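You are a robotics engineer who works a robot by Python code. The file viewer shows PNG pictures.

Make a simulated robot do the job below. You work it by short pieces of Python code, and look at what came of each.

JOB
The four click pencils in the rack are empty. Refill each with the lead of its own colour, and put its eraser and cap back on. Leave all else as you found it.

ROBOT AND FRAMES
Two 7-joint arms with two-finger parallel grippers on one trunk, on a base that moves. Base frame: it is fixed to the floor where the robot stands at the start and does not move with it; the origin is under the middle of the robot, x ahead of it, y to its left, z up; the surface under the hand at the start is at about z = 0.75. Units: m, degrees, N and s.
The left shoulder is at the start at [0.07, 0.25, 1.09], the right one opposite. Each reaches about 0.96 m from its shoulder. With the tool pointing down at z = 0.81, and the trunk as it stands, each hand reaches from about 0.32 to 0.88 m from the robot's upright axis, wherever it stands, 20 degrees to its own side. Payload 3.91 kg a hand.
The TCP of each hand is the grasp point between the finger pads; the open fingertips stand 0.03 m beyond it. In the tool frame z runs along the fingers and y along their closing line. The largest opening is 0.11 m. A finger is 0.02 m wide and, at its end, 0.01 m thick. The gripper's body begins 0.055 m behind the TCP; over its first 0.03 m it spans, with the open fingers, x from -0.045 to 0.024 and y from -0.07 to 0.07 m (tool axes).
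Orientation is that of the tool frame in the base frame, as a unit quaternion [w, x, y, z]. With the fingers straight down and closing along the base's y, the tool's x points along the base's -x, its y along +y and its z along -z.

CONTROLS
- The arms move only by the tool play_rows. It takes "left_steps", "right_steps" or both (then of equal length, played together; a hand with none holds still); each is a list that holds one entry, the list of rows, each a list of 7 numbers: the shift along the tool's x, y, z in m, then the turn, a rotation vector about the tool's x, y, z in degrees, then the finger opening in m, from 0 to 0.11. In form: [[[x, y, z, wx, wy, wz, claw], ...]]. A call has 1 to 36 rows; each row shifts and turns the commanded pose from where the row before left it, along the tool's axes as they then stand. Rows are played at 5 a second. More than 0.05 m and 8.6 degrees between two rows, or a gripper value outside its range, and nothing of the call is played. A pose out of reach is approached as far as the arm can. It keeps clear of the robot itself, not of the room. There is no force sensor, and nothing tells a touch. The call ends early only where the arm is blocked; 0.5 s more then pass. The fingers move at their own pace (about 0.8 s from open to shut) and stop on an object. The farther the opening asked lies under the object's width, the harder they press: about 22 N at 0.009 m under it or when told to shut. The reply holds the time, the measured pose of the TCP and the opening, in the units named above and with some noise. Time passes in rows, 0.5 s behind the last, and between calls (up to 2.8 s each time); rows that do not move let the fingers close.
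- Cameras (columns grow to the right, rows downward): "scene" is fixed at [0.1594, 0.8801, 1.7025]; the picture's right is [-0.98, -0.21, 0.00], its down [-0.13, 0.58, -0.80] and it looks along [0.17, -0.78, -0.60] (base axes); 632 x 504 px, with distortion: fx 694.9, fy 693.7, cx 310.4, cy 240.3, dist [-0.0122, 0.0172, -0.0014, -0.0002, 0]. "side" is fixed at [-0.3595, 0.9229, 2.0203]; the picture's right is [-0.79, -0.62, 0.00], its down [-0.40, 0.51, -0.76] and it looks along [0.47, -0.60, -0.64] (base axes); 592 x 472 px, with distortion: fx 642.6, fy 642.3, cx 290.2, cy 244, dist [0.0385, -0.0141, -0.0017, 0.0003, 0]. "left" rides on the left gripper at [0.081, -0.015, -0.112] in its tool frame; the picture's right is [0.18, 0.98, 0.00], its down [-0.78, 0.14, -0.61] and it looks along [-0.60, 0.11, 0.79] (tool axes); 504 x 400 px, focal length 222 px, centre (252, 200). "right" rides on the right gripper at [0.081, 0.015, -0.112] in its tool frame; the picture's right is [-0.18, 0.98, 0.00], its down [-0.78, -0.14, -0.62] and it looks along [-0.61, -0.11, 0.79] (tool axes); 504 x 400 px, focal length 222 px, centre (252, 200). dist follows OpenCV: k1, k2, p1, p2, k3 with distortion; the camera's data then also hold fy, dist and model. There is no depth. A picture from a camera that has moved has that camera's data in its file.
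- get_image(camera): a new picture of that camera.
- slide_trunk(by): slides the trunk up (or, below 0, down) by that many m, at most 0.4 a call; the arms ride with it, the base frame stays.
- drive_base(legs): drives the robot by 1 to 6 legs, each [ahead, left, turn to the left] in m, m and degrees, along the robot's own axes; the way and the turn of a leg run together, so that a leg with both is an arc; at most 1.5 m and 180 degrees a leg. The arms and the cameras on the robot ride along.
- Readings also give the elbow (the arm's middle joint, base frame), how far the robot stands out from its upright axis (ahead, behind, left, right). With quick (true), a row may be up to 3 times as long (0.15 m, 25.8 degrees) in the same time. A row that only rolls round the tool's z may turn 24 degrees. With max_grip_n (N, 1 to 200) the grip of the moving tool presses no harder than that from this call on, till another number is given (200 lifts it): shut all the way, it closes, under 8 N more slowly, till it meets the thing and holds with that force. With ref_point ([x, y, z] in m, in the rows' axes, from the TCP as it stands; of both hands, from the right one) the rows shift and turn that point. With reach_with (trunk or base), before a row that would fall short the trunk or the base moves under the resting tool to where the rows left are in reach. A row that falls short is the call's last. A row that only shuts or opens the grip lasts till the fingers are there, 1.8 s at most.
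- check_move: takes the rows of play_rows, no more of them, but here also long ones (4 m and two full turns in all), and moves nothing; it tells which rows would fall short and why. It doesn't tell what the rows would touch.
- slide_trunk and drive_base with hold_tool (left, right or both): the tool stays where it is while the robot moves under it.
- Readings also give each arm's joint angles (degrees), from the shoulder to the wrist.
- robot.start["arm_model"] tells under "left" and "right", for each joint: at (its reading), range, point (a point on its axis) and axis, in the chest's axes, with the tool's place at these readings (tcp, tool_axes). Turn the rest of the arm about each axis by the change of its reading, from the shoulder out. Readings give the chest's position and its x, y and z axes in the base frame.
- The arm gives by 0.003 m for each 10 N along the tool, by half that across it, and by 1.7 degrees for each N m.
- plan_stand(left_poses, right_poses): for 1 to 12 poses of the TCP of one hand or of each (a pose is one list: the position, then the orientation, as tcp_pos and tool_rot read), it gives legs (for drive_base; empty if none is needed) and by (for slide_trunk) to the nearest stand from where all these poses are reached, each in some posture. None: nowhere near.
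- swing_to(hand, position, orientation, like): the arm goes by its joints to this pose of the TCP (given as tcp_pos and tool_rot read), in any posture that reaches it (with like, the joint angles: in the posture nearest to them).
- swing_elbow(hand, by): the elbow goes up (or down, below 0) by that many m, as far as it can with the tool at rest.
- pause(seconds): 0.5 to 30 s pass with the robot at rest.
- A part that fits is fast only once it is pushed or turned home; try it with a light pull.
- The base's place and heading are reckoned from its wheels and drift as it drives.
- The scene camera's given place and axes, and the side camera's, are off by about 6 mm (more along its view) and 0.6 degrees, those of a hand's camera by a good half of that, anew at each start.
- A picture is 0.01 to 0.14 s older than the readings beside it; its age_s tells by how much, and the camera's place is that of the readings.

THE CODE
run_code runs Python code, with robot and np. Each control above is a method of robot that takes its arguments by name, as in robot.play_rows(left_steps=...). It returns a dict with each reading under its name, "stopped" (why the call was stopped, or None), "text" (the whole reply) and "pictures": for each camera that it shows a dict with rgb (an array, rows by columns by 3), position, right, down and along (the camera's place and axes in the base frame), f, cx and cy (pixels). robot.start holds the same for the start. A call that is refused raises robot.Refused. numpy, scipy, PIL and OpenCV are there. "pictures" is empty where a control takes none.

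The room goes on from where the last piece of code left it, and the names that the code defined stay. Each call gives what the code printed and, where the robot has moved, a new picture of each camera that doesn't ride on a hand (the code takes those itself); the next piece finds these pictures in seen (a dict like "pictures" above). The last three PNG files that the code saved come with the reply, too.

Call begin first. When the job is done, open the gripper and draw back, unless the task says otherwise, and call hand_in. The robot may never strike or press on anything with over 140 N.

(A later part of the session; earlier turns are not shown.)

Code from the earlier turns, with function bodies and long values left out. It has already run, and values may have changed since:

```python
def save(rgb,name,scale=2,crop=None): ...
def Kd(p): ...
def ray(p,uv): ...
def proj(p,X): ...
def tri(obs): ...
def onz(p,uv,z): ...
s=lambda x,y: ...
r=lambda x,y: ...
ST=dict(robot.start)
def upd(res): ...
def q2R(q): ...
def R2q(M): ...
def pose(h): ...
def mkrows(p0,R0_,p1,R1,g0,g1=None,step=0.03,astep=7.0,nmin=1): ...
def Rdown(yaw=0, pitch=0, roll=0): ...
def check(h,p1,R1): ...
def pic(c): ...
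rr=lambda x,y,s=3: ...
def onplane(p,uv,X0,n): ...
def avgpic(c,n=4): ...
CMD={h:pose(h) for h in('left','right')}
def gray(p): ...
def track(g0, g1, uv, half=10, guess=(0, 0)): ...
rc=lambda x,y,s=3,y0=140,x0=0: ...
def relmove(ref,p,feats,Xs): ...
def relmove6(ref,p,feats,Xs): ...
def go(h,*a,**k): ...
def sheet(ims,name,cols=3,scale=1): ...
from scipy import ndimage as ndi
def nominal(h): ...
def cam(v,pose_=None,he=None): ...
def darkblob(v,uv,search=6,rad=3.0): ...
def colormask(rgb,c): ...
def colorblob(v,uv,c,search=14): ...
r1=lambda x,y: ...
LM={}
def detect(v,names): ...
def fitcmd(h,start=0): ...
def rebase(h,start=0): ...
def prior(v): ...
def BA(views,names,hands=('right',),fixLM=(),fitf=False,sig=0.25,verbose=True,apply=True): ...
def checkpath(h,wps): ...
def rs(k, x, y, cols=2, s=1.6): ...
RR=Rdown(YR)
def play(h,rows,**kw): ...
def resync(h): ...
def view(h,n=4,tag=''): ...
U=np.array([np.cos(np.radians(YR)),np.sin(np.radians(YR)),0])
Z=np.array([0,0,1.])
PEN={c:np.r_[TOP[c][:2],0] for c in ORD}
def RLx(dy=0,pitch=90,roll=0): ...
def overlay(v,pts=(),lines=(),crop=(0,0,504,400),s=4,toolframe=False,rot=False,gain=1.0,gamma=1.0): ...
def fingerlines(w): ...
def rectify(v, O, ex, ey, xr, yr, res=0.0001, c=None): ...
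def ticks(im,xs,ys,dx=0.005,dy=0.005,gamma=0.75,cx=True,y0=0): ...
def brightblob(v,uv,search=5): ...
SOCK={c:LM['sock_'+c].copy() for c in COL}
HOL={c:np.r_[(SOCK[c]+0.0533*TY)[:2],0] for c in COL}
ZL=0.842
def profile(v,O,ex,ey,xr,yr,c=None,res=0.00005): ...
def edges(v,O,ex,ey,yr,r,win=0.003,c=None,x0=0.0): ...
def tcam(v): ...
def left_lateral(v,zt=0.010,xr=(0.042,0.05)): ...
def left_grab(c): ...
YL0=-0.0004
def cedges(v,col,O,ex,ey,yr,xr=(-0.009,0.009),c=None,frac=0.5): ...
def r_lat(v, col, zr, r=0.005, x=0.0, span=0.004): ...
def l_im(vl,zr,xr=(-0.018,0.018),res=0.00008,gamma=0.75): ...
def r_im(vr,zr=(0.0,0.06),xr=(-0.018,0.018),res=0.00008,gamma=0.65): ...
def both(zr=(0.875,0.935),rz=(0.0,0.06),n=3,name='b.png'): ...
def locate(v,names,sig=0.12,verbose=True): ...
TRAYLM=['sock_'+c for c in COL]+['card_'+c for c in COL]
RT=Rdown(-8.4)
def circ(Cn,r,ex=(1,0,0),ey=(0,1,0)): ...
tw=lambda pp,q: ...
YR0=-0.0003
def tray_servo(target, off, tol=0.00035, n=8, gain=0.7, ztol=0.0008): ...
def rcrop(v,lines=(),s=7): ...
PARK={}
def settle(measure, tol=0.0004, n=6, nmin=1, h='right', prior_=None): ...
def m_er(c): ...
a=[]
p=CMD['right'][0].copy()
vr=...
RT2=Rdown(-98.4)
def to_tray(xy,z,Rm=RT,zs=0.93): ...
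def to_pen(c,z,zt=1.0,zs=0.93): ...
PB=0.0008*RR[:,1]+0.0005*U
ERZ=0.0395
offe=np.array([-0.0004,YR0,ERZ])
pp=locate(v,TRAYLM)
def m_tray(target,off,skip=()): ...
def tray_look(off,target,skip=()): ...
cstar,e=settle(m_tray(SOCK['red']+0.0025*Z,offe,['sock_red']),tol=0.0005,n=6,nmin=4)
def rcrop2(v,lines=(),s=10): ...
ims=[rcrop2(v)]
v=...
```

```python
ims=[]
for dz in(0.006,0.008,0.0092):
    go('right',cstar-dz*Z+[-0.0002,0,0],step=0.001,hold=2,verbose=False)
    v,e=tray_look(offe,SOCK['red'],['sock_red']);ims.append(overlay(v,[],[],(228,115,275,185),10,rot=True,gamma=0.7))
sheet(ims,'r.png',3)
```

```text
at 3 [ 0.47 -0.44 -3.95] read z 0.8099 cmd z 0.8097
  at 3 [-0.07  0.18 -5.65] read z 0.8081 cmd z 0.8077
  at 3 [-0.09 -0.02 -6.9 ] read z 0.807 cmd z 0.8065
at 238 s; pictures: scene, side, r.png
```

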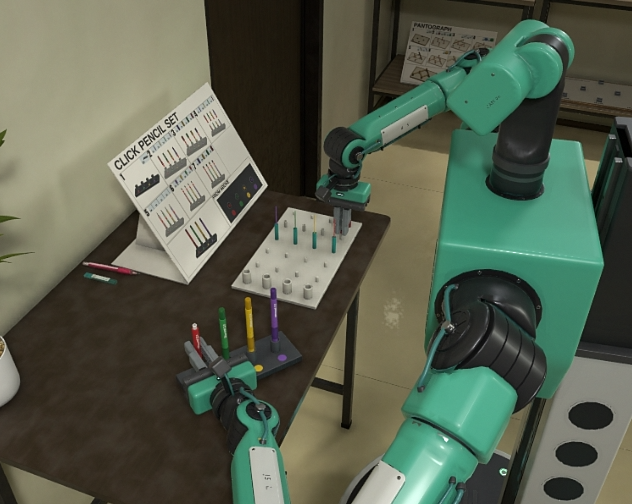

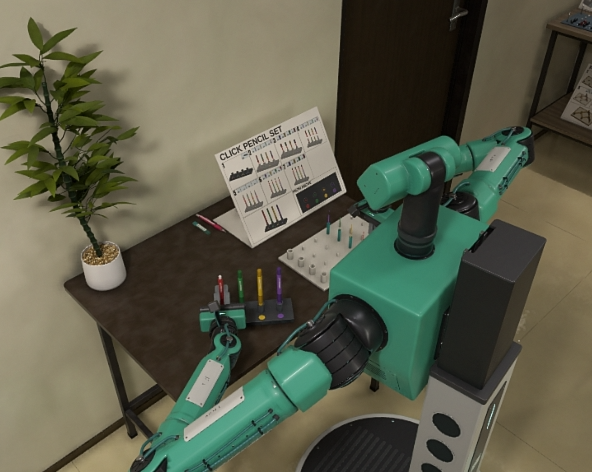

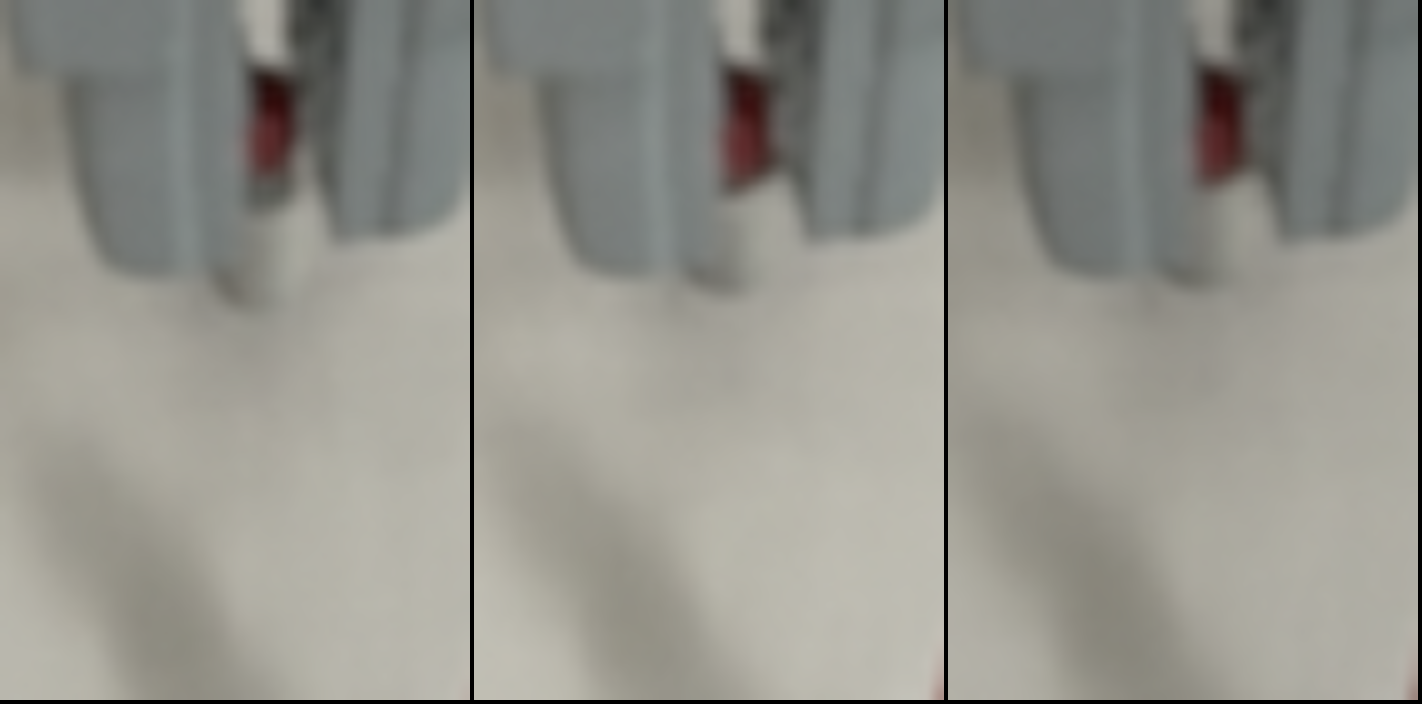

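```python
PARK['er_red']=CMD['right'][0].copy()
go('right',g=0.016,hold=3)
v,e=tray_look(offe,SOCK['red'],['sock_red']);ims=[overlay(v,[],[],(218,105,285,185),9,rot=True,gamma=0.7)]
go('right',CMD['right'][0]+0.02*Z,step=0.007,hold=2)
v,e=tray_look(offe,SOCK['red'],['sock_red']);ims.append(overlay(v,[],[circ(SOCK['red'],0.003),circ(SOCK['red']+0.0078*Z,0.003)],(218,105,285,185),9,rot=True,gamma=0.7))
TB=np.array([-0.0011,0.0004,-0.0003])
go('right',np.r_[CMD['right'][0][:2],0.895],step=0.02,hold=0)
go('right',HOL['red']+0.895*Z+TB,RT2,hold=2)
go('right',HOL['red']+0.884*Z+TB,RT2,hold=2)
v,e=tray_look([0,YR0,0.03],HOL['red']+0.848*Z,['sock_red']);ims.append(overlay(v,[HOL['red']+0.848*Z],[circ(HOL['red']+0.801*Z,0.004)],(218,95,285,175),9,rot=True,gamma=0.7))
sheet(ims,'r.png',3)
```

```text
right at [ 0.3589 -0.3982  0.8071] err mm [-0.2 -0.5  0.6] ang [0.   0.   0.37] w 0.0162 t 239.6
  at 3 [-0.2  -0.04 -7.25] read z 0.8071 cmd z 0.8065
right at [ 0.3603 -0.3976  0.8266] err mm [1.2 0.1 0.1] ang [ 0.32 -0.02  0.21] w 0.0162 t 240.7
  at 3 [-0.48  0.35 13.28] read z 0.8266 cmd z 0.8265
right at [ 0.3611 -0.3964  0.8947] err mm [ 2.   1.3 -0.3] ang [ 0.15 -0.17  0.37] w 0.0162 t 242.0
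right at [ 0.3674 -0.3437  0.8941] err mm [ 0.3  1.3 -0.6] ang [0.   0.   0.21] w 0.0162 t 242.9
right at [ 0.3685 -0.3456  0.8821] err mm [ 1.4 -0.6 -1.6] ang [ 0.16 -0.01  0.29] w 0.0162 t 243.6
  at 5 [0.68 0.53 5.1 ] read z 0.8821 cmd z 0.8837
at 244 s; pictures: scene, side, r.png
```

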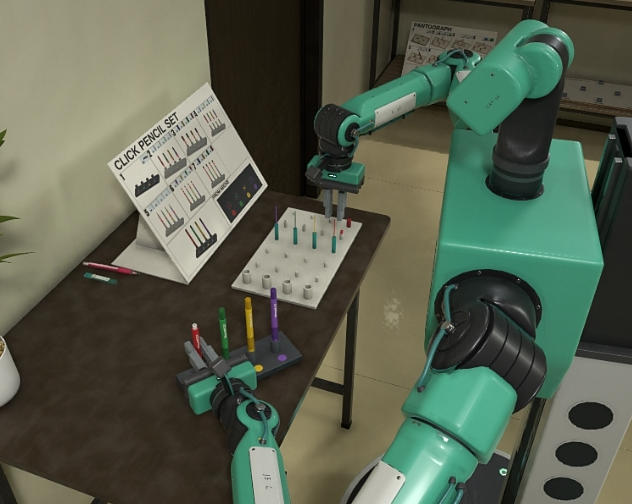

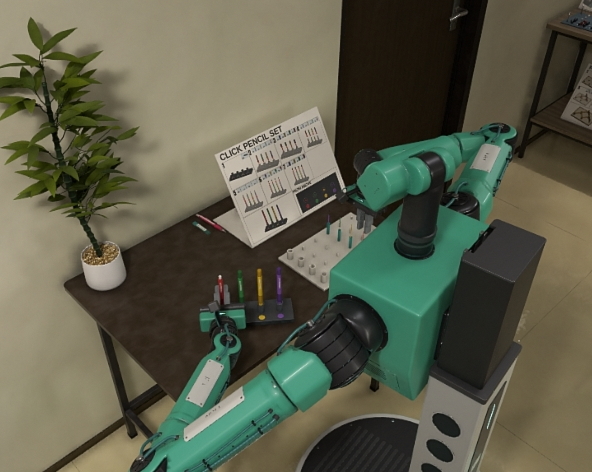

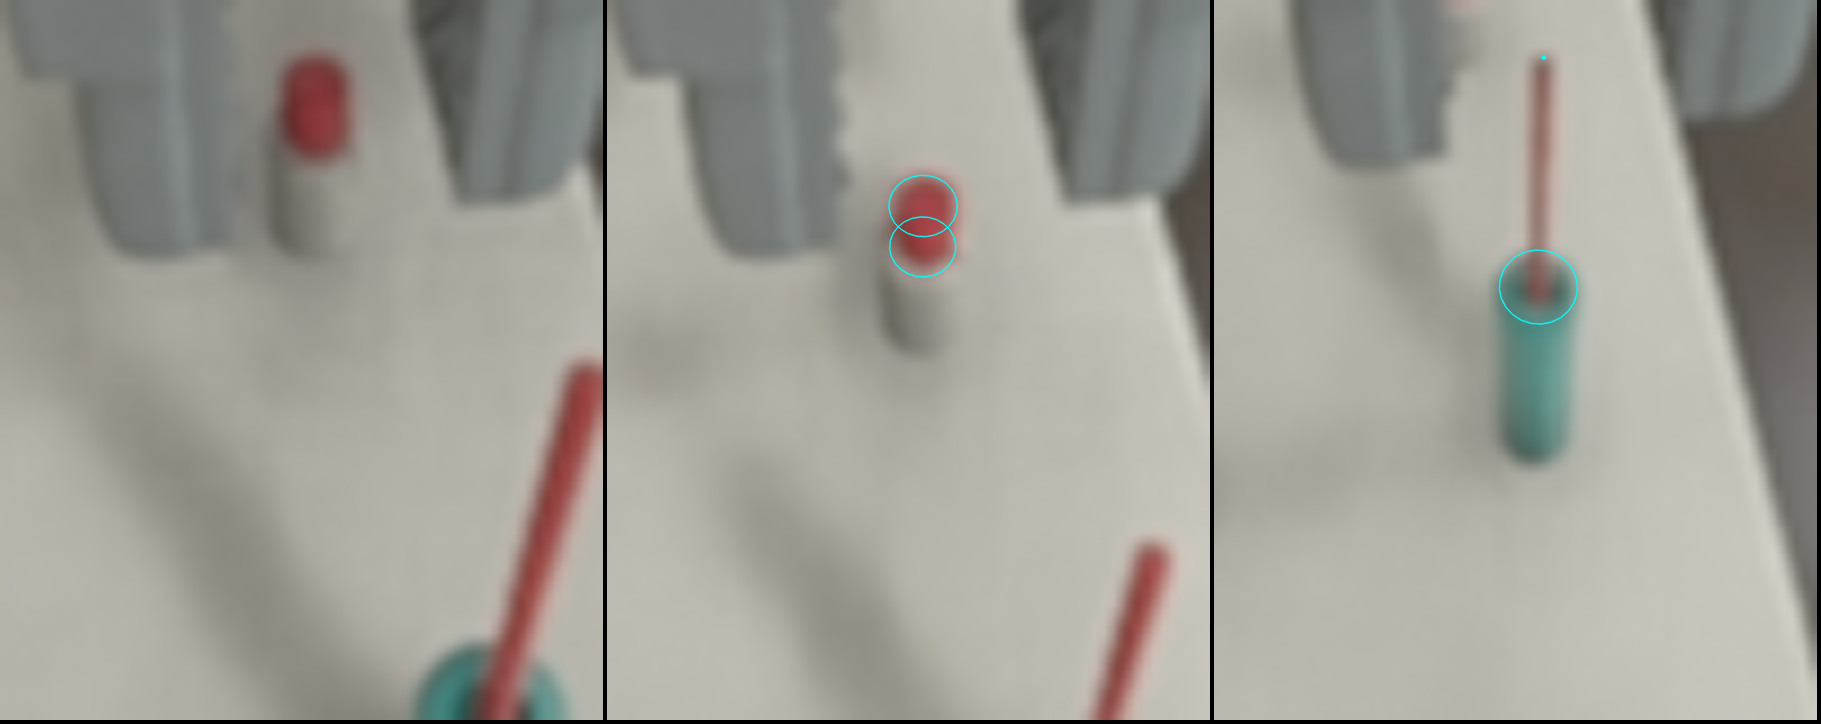

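```python
def lead_y(v,col,zr,x=0.0,span=0.004):
    P,xs=profile(v,(x,0,0),(0,1,0),(0,0,1),(-span,span),zr,tcam(v))
    m=colormask(P,col);bg=np.linspace(m[:10].mean(),m[-10:].mean(),len(m));m=m-bg
    w=np.clip(m-0.4*m.max(),0,None);return (w*xs).sum()/w.sum(),m.max()
ZLEAD=0.856
def m_lead(c):
    def f():
        v=view('right',3);pp=locate(v,[n for n in TRAYLM if n!='sock_'+c],verbose=False)
        e=HOL[c]+0.826*Z-tw(pp,[0,YR0,0.03])
        y,pk=lead_y(v,c,(0.028,0.045));ey=e@RT2[:,1]
        print('    model',round(ey*1e3,2),'seen',round((y-YR0)*1e3,2),round(pk),len(v['obs']))
        e=e+(y-YR0-ey)*RT2[:,1];e[2]=0;return e
    return f
go('right',HOL['red']+ZLEAD*Z+TB,RT2,step=0.007,hold=2)
cstar,e=settle(m_lead('red'),tol=0.0004,n=7)
v=view('right');ims=[r_im(v,(0.0,0.07),(-0.012,0.012))]
go('right',g=0.006,hold=2)
v=view('right');ims.append(r_im(v,(0.0,0.07),(-0.012,0.012)));print(lead_y(v,'red',(0.05,0.055)))
go('right',g=0.0,hold=8,max_grip_n=6)
v=view('right');ims.append(r_im(v,(0.0,0.07),(-0.012,0.012)))
sheet(ims,'r.png',3)
```

```text
right at [ 0.3676 -0.3451  0.8557] err mm [ 0.5 -0.1  0. ] ang [0.09 0.07 0.21] w 0.0162 t 245.1
    model -0.49 seen -0.05 29 3
   err mm [-0.15 -0.64  0.  ]
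    model -0.34 seen -0.24 27 3
   err mm [-0.12  0.82  0.  ]
    model -0.93 seen -0.54 27 3
   err mm [-0.6  -0.38  0.  ]
    model 0.46 seen 0.63 29 3
   err mm [0.64 0.05 0.  ]
    model 0.05 seen 0.26 34 3
   err mm [0.29 0.19 0.  ]
right at [ 0.3683 -0.3448  0.8563] err mm [1.5 0.5 0.6] ang [0.17 0.15 0.21] w 0.0051 t 251.6
(np.float64(-0.00044660027577259255), np.float64(64.12544285036483))
right at [ 0.3679 -0.3448  0.856 ] err mm [1.1 0.5 0.3] ang [-0.16  0.01  0.37] w 0.0009 t 253.7
at 254 s; pictures: scene, side, r.png
```

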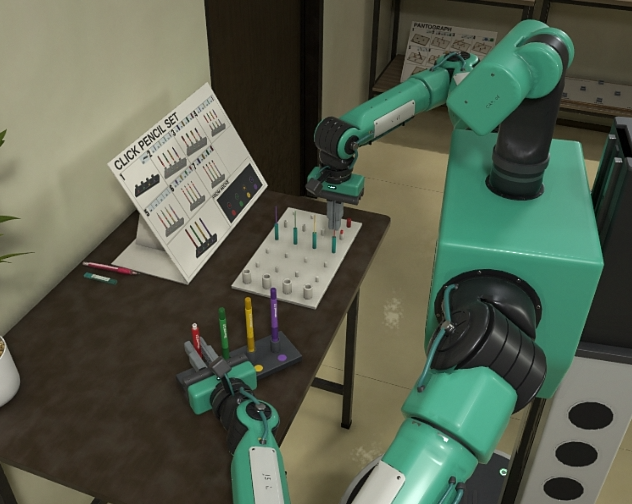

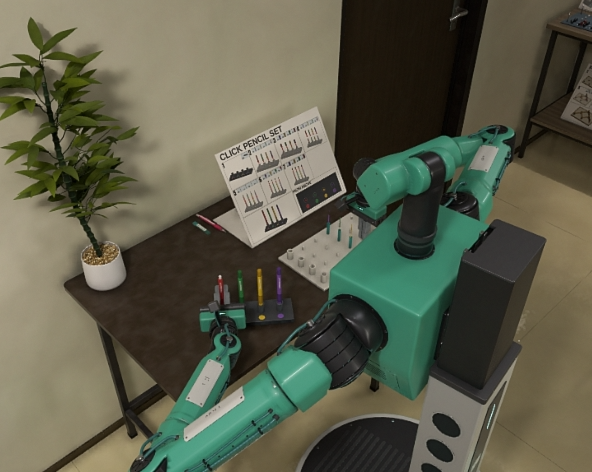

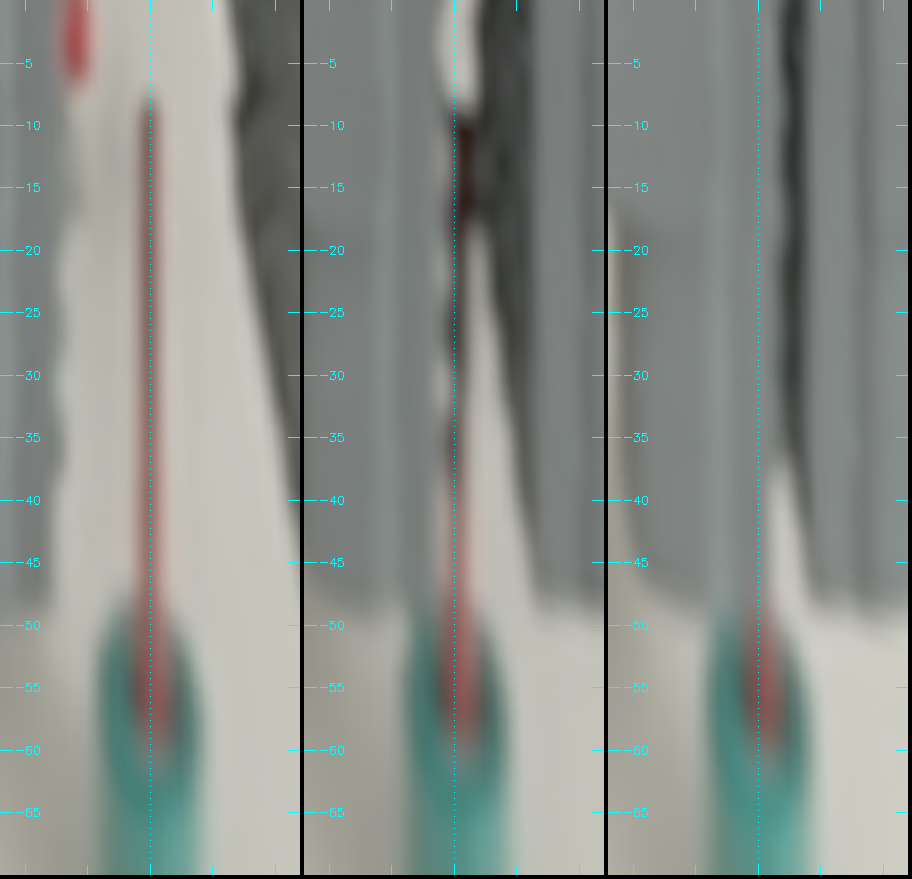

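```python
p=CMD['right'][0].copy()
go('right',p+0.02*Z,step=0.003,hold=2)
v=view('right');ims=[r_im(v,(0.03,0.13),(-0.012,0.012),0.00012)]
go('right',p+0.055*Z,step=0.004,hold=2)
v=view('right');ims.append(r_im(v,(0.03,0.13),(-0.012,0.012),0.00012))
go('right',p+0.12*Z,step=0.015,hold=2)
v=view('right');ims.append(r_im(v,(0.03,0.13),(-0.012,0.012),0.00012))
for zr in[(0.052,0.06),(0.06,0.07),(0.07,0.08),(0.08,0.094)]:print(zr,lead_y(v,'red',zr))
sheet(ims,'r.png',3)
```

```text
right at [ 0.3681 -0.3442  0.8756] err mm [ 1.3  1.1 -0.1] ang [-0.16  0.01  0.21] w 0.0009 t 255.6
right at [ 0.3673 -0.3437  0.9112] err mm [0.5 1.6 0.5] ang [-0.16  0.01  0.21] w 0.0009 t 257.9
right at [ 0.3668 -0.3461  0.9763] err mm [-0.  -0.8  0.6] ang [-0.24  0.1   0.37] w 0.0009 t 259.4
(0.052, 0.06) (np.float64(-0.000334940575371526), np.float64(25.15514725019347))
(0.06, 0.07) (np.float64(-0.0003706503442832355), np.float64(27.34698751197671))
(0.07, 0.08) (np.float64(-0.00046822056020507486), np.float64(24.558271098586747))
(0.08, 0.094) (np.float64(-0.0003540154134020103), np.float64(23.482210967825644))
at 259 s; pictures: scene, side, r.png
```

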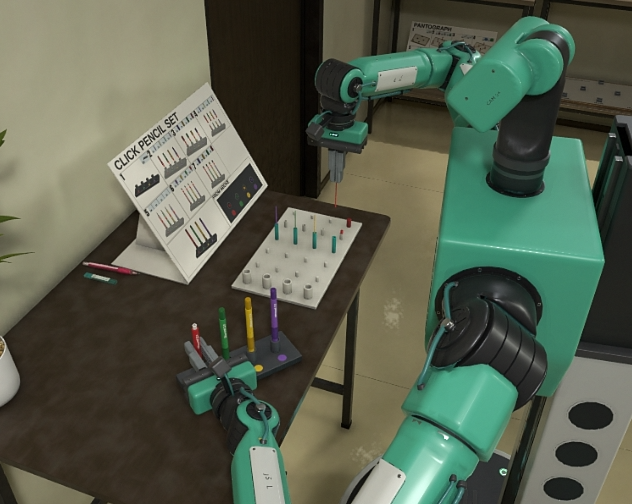

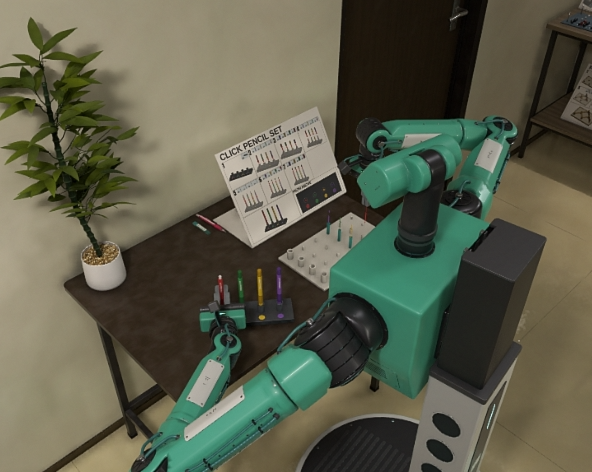

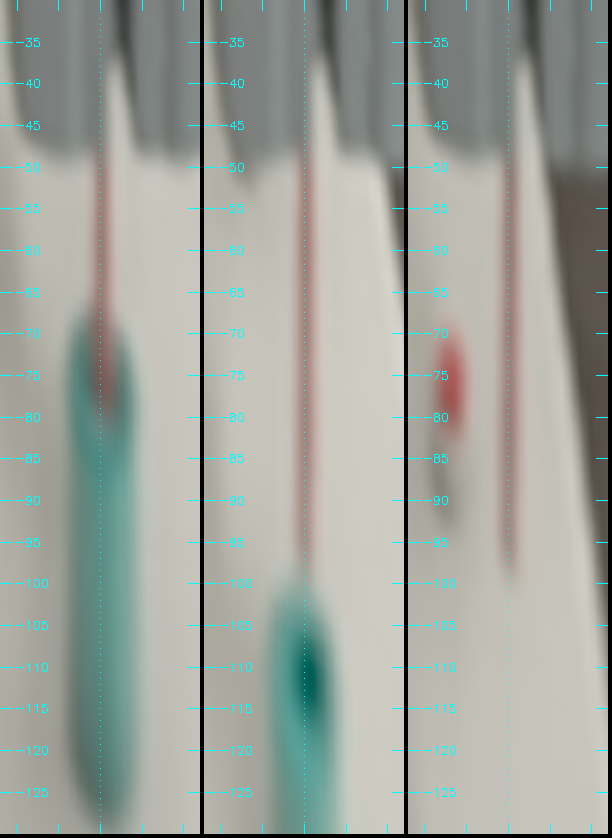

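```python
LEADZ=0.098
wps=[(np.r_[CMD['right'][0][:2],1.0],RT2),([0.44,-0.2,1.035],Rdown(-10)),(PEN['red']+1.035*Z,RR),(PEN['red']+1.012*Z,RR)]
t=checkpath('right',wps);print(t)
assert 'every row' in t
def lead_to_pen(c):
    go('right',np.r_[CMD['right'][0][:2],1.0],hold=0,verbose=False,step=0.02)
    go('right',[0.44,-0.2,1.035],Rdown(-10),hold=0,verbose=False,step=0.025)
    go('right',PEN[c]+PB+1.035*Z,RR,hold=1,verbose=False,step=0.025)
    go('right',PEN[c]+PB+1.012*Z,RR,step=0.008,hold=3)
lead_to_pen('red')
vl,vr=both(zr=(0.885,0.935),rz=(0.075,0.135),n=5)
save(overlay(vr,[],[],(230,75,275,135),14,rot=True,gamma=0.6),'r.png',1)
```

```text
every row is in reach
right at [0.522  0.0895 1.0115] err mm [ 0.2  0.2 -0.5] ang [0.06 0.15 0.22] w 0.0009 t 268.4
at 268 s; pictures: scene, side, b.png, r.png
```

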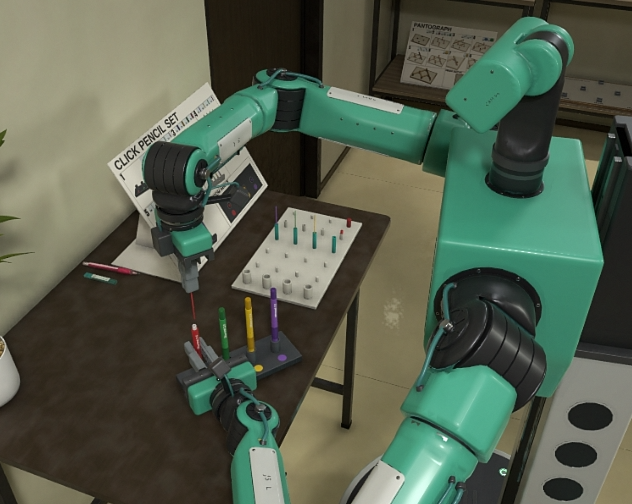

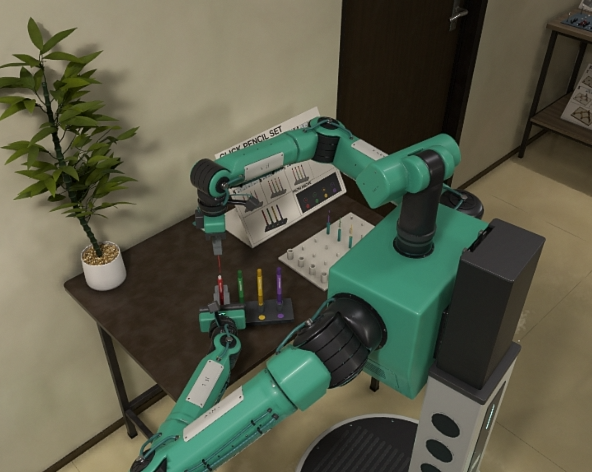

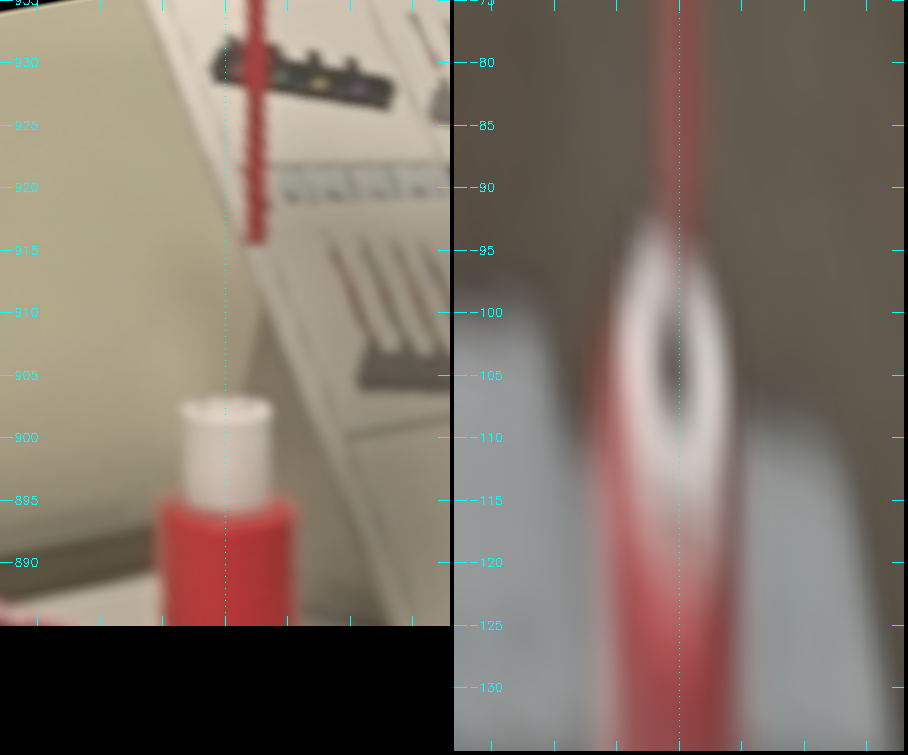

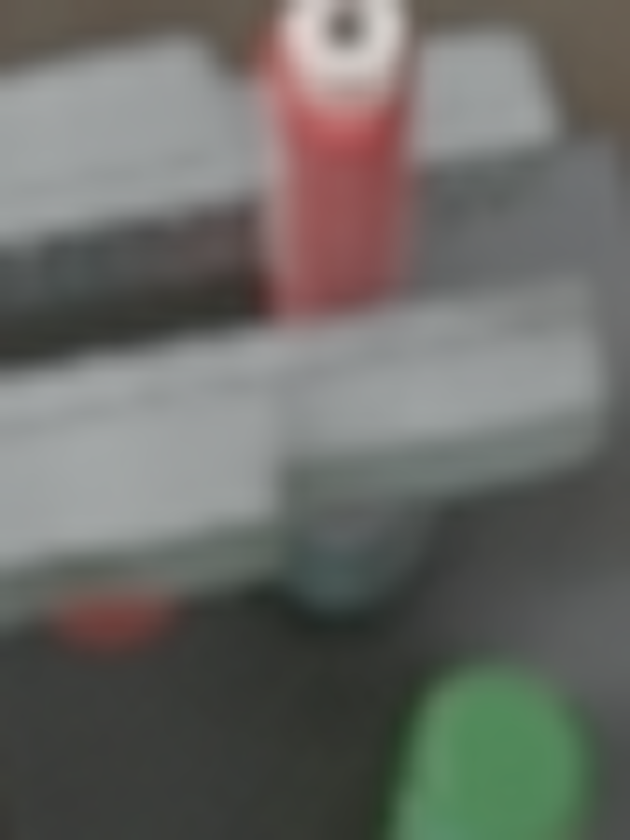

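```python
def lrect(vl,xr,zr,res=0.00005):
    im,xs,ys=rectify(vl,(0,YL0,0.010),(0,1,0),(1,0,0),xr,(zr[0]-ZL,zr[1]-ZL),res,c=tcam(vl));return im,xs,ys+ZL
def l_edges(vl,zr,r,x0=0.0,win=0.002):
    return edges(vl,(0,YL0,0.010),(0,1,0),(1,0,0),(zr[0]-ZL,zr[1]-ZL),r,win,c=tcam(vl),x0=x0)
def l_lead(vl,bgv,col):
    # lead against a background picture of the same (resting) camera
    im,xs,zs=lrect(vl,(-0.007,0.007),(0.9035,0.932),0.0001)
    m=ndi.gaussian_filter(colormask(im,col),1.5);m=m-np.median(m,axis=1,keepdims=True)
    top=m[zs>0.922].mean(0);i=top.argmax();pk=top[i]
    col_=m[:,max(0,i-8):i+9].max(1);k=0
    while k<len(zs)-1 and (col_[k]>0.4*pk or zs[k]>0.925):k+=1
    zt=zs[k];sel=(zs>zt+0.001)&(zs<zt+0.006);P=m[sel].mean(0);w=np.clip(P-0.4*P.max(),0,None)*(np.abs(xs-xs[i])<0.0025)
    w2=np.clip(top-0.4*pk,0,None)*(np.abs(xs-xs[i])<0.0025)
    return (w*xs).sum()/w.sum(),zt,(w2*xs).sum()/w2.sum(),pk
def r_ring(vr,zc,half=0.012,dbg=False):
    im,xs,zs=rectify(vr,(0,0,0),(0,1,0),(0,0,1),(-0.009,0.009),(zc-half,zc+half),0.0001,c=tcam(vr))
    m=im.min(2);hi=np.percentile(m,97);lo=np.percentile(m,15);th=lo+0.55*(hi-lo);out=[]
    for row,z in zip(m,zs):
        k=np.where((row>th)&(np.abs(xs)<0.0062))[0]
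        if len(k) and 0.0052<xs[k[-1]]-xs[k[0]]<0.0085:out.append(((xs[k[0]]+xs[k[-1]])/2,xs[k[-1]]-xs[k[0]],z))
    out=np.array(out)
    return np.median(out[:,0]),np.median(out[:,1]),len(out)
ZS=0.9025
def m_leadpen(c,ztip):
    def f():
        vl,vr=both(name=None,n=3)
        ys,w=l_edges(vl,(0.8965,0.9005),0.0035);yb,wb=l_edges(vl,(0.886,0.892),0.0053)
        yl,zt,ytop,pk=l_lead(vl,None,c)
        zc=CMD['right'][0][2]-ZS
        yr,wr,nr=r_ring(vr,zc-0.002);yy,pk2=lead_y(vr,c,(0.06,0.085))
        print('    L sleeve %.2f (w %.1f) barrel %.2f lead %.2f top %.2f tip z %.4f | R ring %.2f (w %.1f n %d) lead %.2f'%(ys*1e3,w*1e3,yb*1e3,yl*1e3,ytop*1e3,zt,yr*1e3,wr*1e3,nr,yy*1e3))
        return (yl-ys)*U+(yr-yy)*RR[:,1]+(ztip-zt)*Z
    return f
e=m_leadpen('red',0.9060)();print(e)
go('right',CMD['right'][0]+e,step=0.003,hold=2)
cstar,e=settle(m_leadpen('red',0.9060),tol=0.0005,n=7,nmin=4)
print(cstar-PEN['red'])
vl,vr=both(zr=(0.885,0.935),rz=(0.075,0.125),n=4)
```

```text
L sleeve 0.13 (w 6.7) barrel 0.20 lead 2.48 top 2.43 tip z 0.9155 | R ring 0.45 (w 7.6 n 179) lead -0.12
[ 0.0013  0.002  -0.0095]
right at [0.5226 0.0911 1.0034] err mm [-0.5 -0.3  0.9] ang [0.06 0.15 0.22] w 0.0009 t 269.7
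    L sleeve 0.11 (w 6.7) barrel 0.21 lead -0.46 top -0.42 tip z 0.9050 | R ring -1.25 (w 7.6 n 148) lead -0.09
   err mm [ 0.41 -1.22  1.  ]
    L sleeve 0.11 (w 6.7) barrel 0.20 lead 0.79 top 0.74 tip z 0.9065 | R ring -0.30 (w 7.6 n 183) lead -0.12
   err mm [ 0.61  0.35 -0.5 ]
    L sleeve 0.11 (w 6.7) barrel 0.20 lead 0.06 top 0.07 tip z 0.9069 | R ring 0.10 (w 7.4 n 154) lead -0.10
   err mm [-0.18  0.11 -0.9 ]
    L sleeve 0.10 (w 6.7) barrel 0.19 lead -0.49 top -0.47 tip z 0.9060 | R ring -0.20 (w 7.8 n 147) lead -0.12
   err mm [-0.37 -0.47  0.  ]
[0.0016 0.0018 1.003 ]
at 273 s; pictures: scene, side, b.png
```

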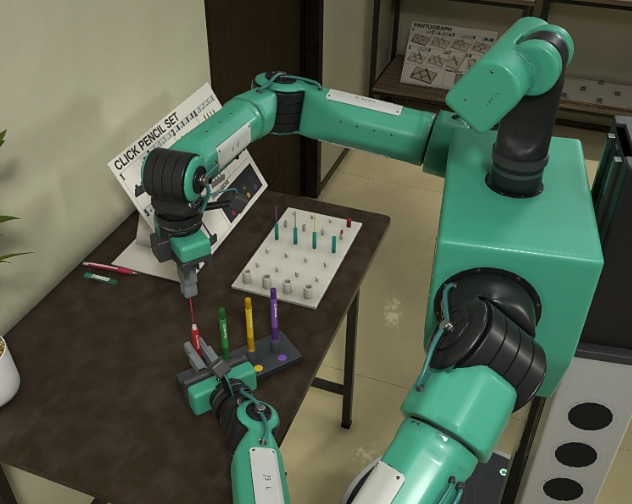

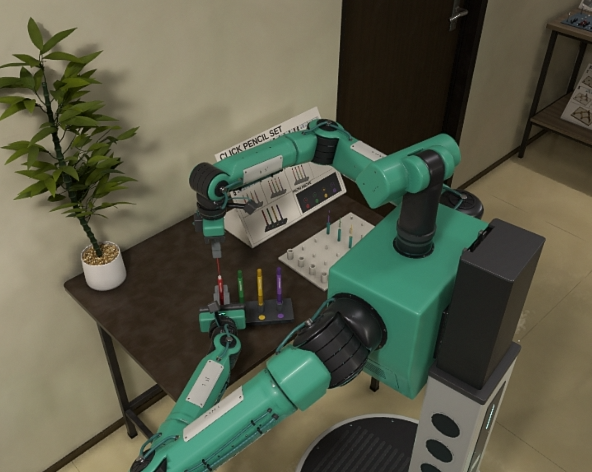

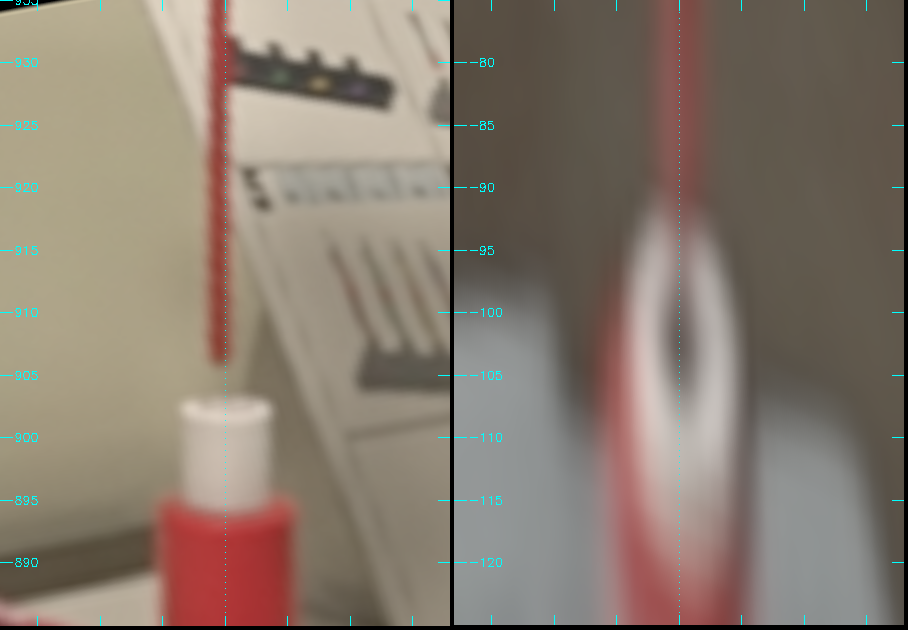

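```python
def lead_state(c,vl,vr):
    ys,w=l_edges(vl,(0.8965,0.9005),0.0035)
    yl,zt,ytop,pk=l_lead(vl,None,c)
    zc=CMD['right'][0][2]-ZS
    try: yr,wr,nr=r_ring(vr,zc-0.002)
    except Exception: yr=np.nan
    yy,pk2=lead_y(vr,c,(0.052,max(0.056,min(0.085,zc-0.014))))
    print('  cmd z %.4f read z %.4f | dU %.2f (top %.2f) dA %.2f tip %.4f w %s'%(CMD['right'][0][2],ST['right_tcp_pos'][2],(yl-ys)*1e3,(ytop-ys)*1e3,(yr-yy)*1e3,zt,ST['right_gripper_width']))
    return yl-ys,yr-yy,zt
ims=[]
for dz in(0.0025,0.0045,0.0065):
    go('right',cstar-dz*Z,step=0.001,hold=2,verbose=False)
    vl,vr=both(name=None);du,da,zt=lead_state('red',vl,vr)
    ims+=[l_im(vl,(0.89,0.93),(-0.008,0.008)),r_im(vr,(0.075,0.115),(-0.008,0.008))]
    if dz>0.003 and np.hypot(du,da)>0.001:print('off');break
sheet(ims,'b.png',6)
```

```text
cmd z 1.0005 read z 1.0005 | dU -0.03 (top -0.04) dA 0.27 tip 0.9042 w 0.0009
  cmd z 0.9985 read z 0.9989 | dU -0.06 (top -0.06) dA 0.76 tip 0.9035 w 0.0009
  cmd z 0.9965 read z 0.9965 | dU -0.91 (top -0.92) dA -0.08 tip 0.9035 w 0.0009
at 276 s; pictures: scene, side, b.png
```

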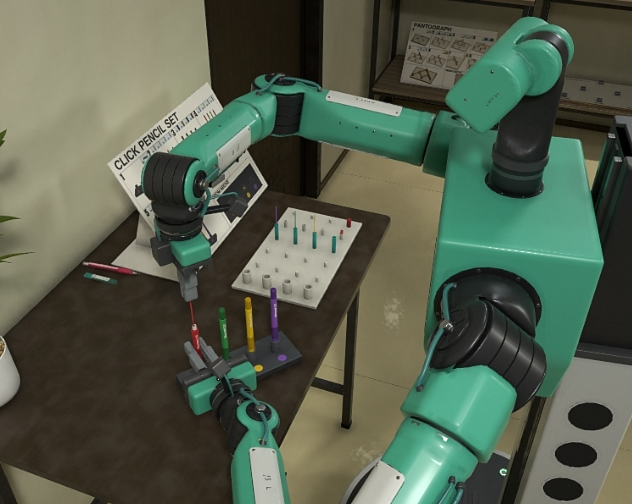

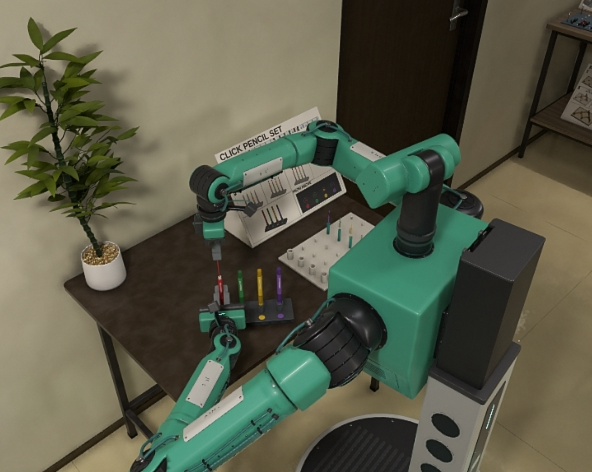

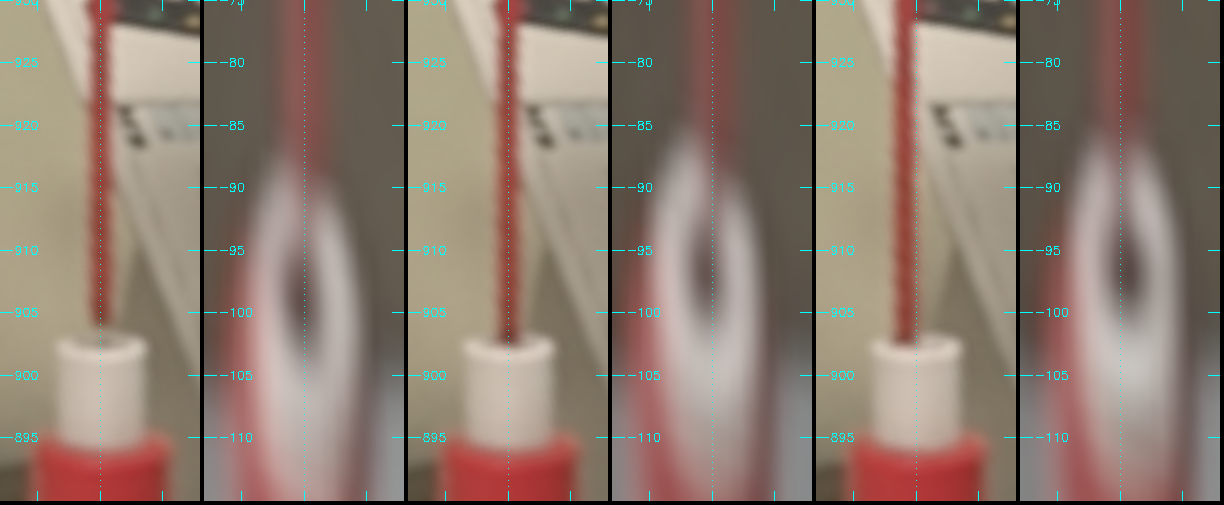

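```python
ims=[]
cs=cstar-0.0004*U+0.0002*RR[:,1]
for dz in(0.0065,0.009,0.013,0.020):
    go('right',cs-dz*Z,step=0.0012,hold=2,verbose=False)
    vl,vr=both(name=None);du,da,zt=lead_state('red',vl,vr)
    ims+=[l_im(vl,(0.89,0.93),(-0.008,0.008)),r_im(vr,(0.065,0.105),(-0.008,0.008))]
    if np.hypot(du,da)>0.0011:print('off');break
sheet(ims,'b.png',8)
```

```text
cmd z 0.9965 read z 0.9966 | dU -1.02 (top -1.04) dA 0.14 tip 0.9035 w 0.0009
  cmd z 0.9940 read z 0.9938 | dU -0.43 (top -0.42) dA 0.65 tip 0.9035 w 0.0009
  cmd z 0.9900 read z 0.9906 | dU -0.10 (top -0.10) dA 0.84 tip 0.9035 w 0.0009
  cmd z 0.9830 read z 0.9828 | dU -0.38 (top -0.37) dA 0.76 tip 0.9035 w 0.0009
at 281 s; pictures: scene, side, b.png
```

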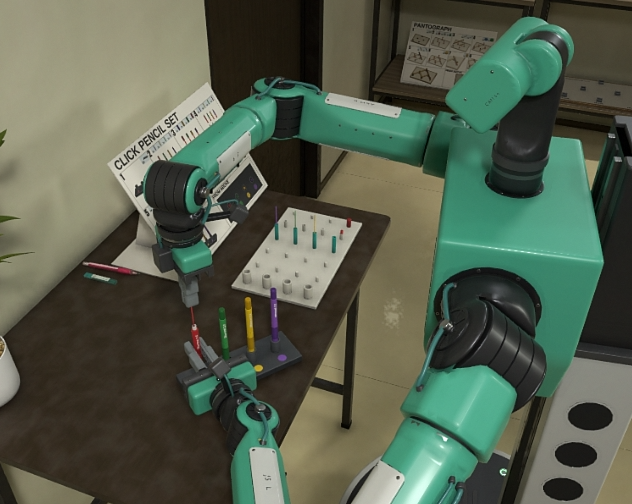

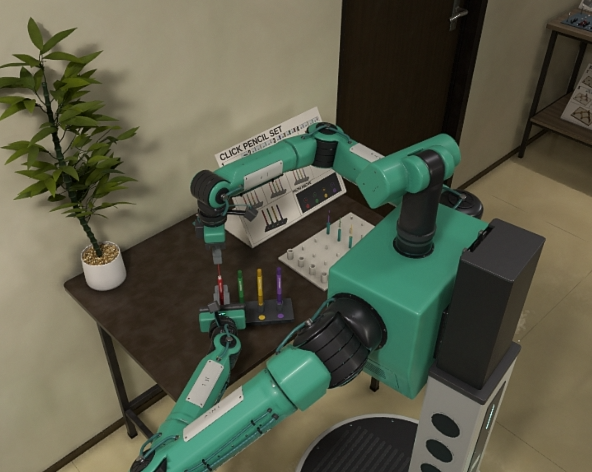

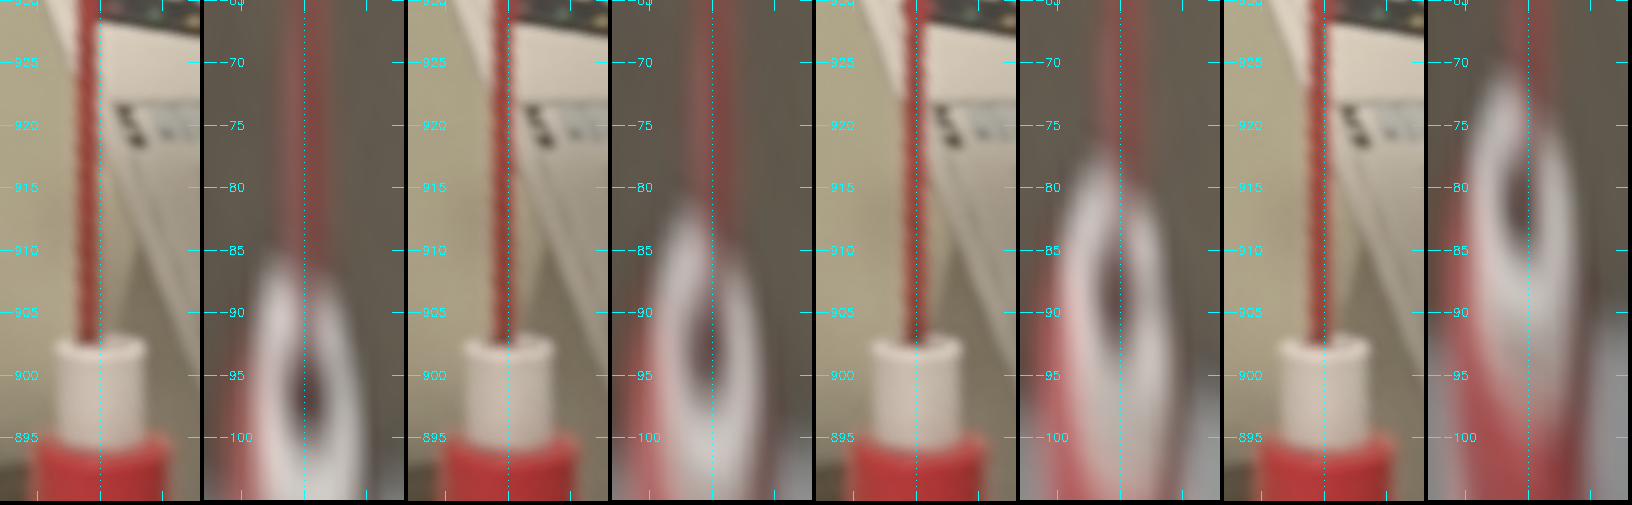

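```python
cs=cs-0.0002*U+0.0006*RR[:,1]
ims=[]
for z in(0.970,0.955):
    go('right',np.r_[cs[:2],z],step=0.002,hold=2,verbose=False)
    vl,vr=both(name=None)
    try:lead_state('red',vl,vr)
    except Exception as ex:print(ex)
    ims+=[l_im(vl,(0.89,0.93),(-0.008,0.008))]
go('right',g=0.014,hold=4)
vl,vr=both(name=None);ims+=[l_im(vl,(0.89,0.93),(-0.008,0.008)),r_im(vr,(0.03,0.07),(-0.008,0.008))]
sheet(ims,'b.png',4)
save(overlay(vr,[],[],(225,105,280,175),12,rot=True,gamma=0.6),'r.png',1)
```

```text
cmd z 0.9700 read z 0.9695 | dU 0.00 (top -0.02) dA 0.21 tip 0.9035 w 0.0009
  cmd z 0.9550 read z 0.9541 | dU 3.03 (top 3.50) dA -3.83 tip 0.9197 w 0.0009
right at [0.5241 0.0913 0.9552] err mm [1.4 0.9 0.2] ang [0.02 0.26 0.22] w 0.0138 t 286.5
at 287 s; pictures: scene, side, b.png, r.png
```

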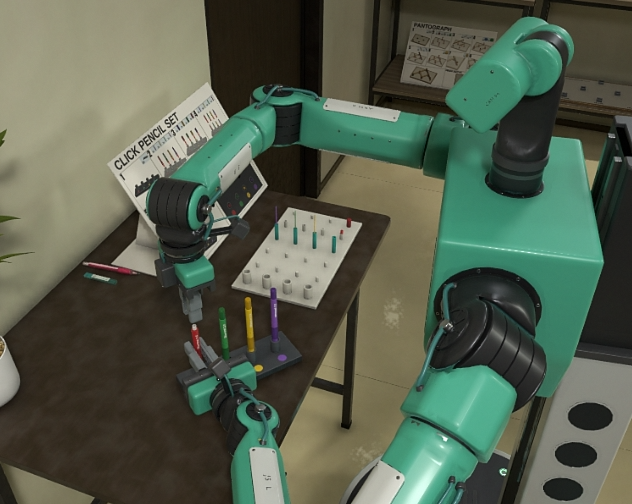

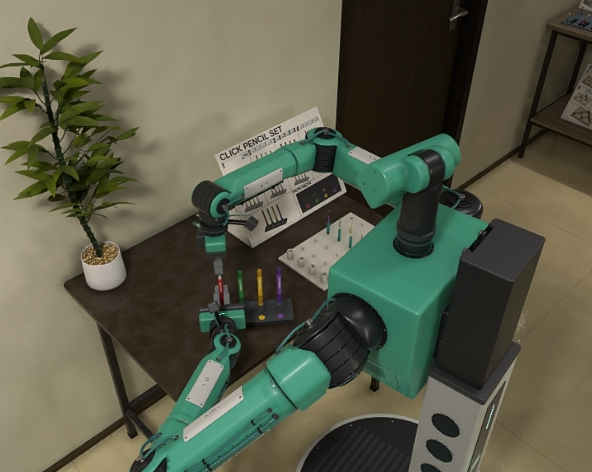

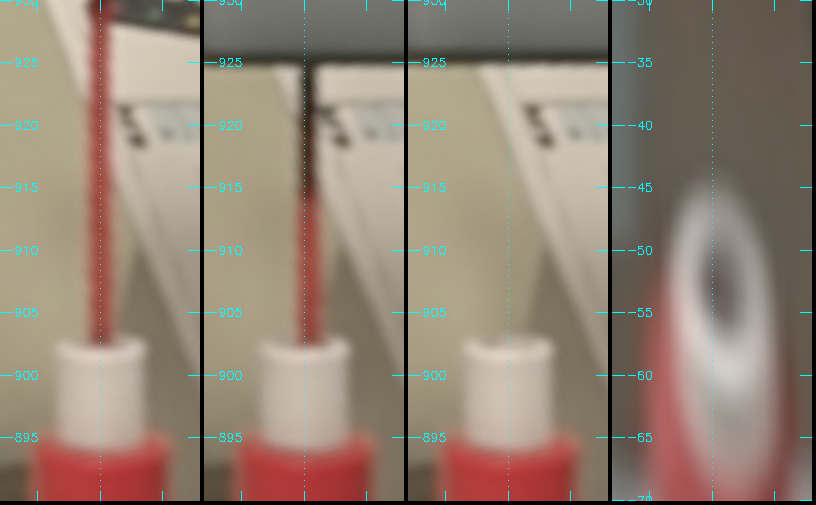

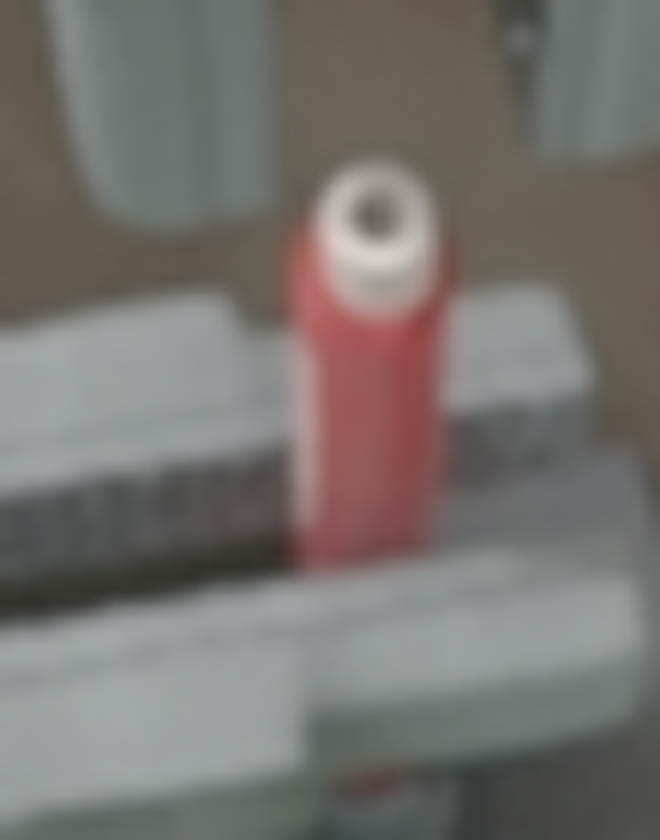

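```python
def m_erpick(c,ztcp):
    def f():
        v=view('right',3);pp=locate(v,[n for n in TRAYLM if n!='sock_'+c],verbose=False)
        e=np.r_[SOCK[c][:2],ztcp-0.03]-tw(pp,[0,YR0,0.03])
        m=r_lat(v,c,(0.023,0.031),r=0.003);y=(m[0]+m[2])/2*1e-3;ey=e@RT2[:,1]
        print('    model',round(ey*1e3,2),'seen',m,len(v['obs']))
        return e+(y-YR0-ey)*RT2[:,1]
    return f
def pick_eraser(c):
    go('right',g=0.016,hold=0,verbose=False)
    zt=SOCK[c][2]+0.0318
    to_tray(SOCK[c]+TB,zt+0.015,RT2)
    go('right',np.r_[(SOCK[c]+TB)[:2],zt],RT2,step=0.005,hold=2)
    cstar,e=settle(m_erpick(c,zt),tol=0.00045,n=7)
    v=view('right');ims=[r_im(v,(0.005,0.055),(-0.012,0.012))]
    go('right',g=0.010,hold=2,verbose=False)
    go('right',g=0.0,hold=6,max_grip_n=15)
    v=view('right');ims.append(r_im(v,(0.005,0.055),(-0.012,0.012)))
    go('right',CMD['right'][0]+0.012*Z,step=0.002,hold=2)
    v=view('right');ims.append(r_im(v,(0.005,0.055),(-0.012,0.012)))
    sheet(ims,'r.png',3)
pick_eraser('red')
to_pen('red',0.951)
vl,vr=both(zr=(0.885,0.935),rz=(0.015,0.065),n=4)
```

```text
right at [ 0.3608 -0.3982  0.8217] err mm [ 1.5 -0.5  0.6] ang [ 0.16 -0.01  0.21] w 0.0161 t 296.0
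right at [ 0.3607 -0.3987  0.8059] err mm [ 1.4 -1.  -0.2] ang [ 0.16 -0.01  0.21] w 0.0161 t 297.3
    model -1.15 seen [-1.3   6.05 -1.63  5.25] 3
   err mm [-1.17  0.07 -0.69]
    model -0.45 seen [-0.37  6.3  -0.65  5.2 ] 3
   err mm [-0.25 -0.23  0.49]
    model -0.56 seen [ 0.08  6.04 -0.38  5.25] 2
   err mm [ 0.04 -0.74  1.  ]
    model 0.86 seen [0.98 6.   0.67 5.15] 3
   err mm [ 1.13 -0.04  0.27]
    model -0.1 seen [-0.09  5.65 -0.33  5.15] 3
   err mm [0.09 0.01 0.55]
    model -0.37 seen [-0.38  6.08 -0.65  5.2 ] 3
   err mm [-0.19  0.15  0.16]
right at [ 0.3597 -0.3986  0.8053] err mm [ 1.4 -0.6 -0.8] ang [0.1  0.24 0.37] w 0.005 t 306.6
right at [ 0.359  -0.3974  0.8171] err mm [ 0.7  0.6 -1. ] ang [0.19 0.31 0.37] w 0.005 t 308.5
right at [0.5239 0.0906 0.9497] err mm [ 2.1  1.3 -1.3] ang [ 0.04 -0.11  0.11] w 0.005 t 317.5
at 318 s; pictures: scene, side, r.png, b.png
```

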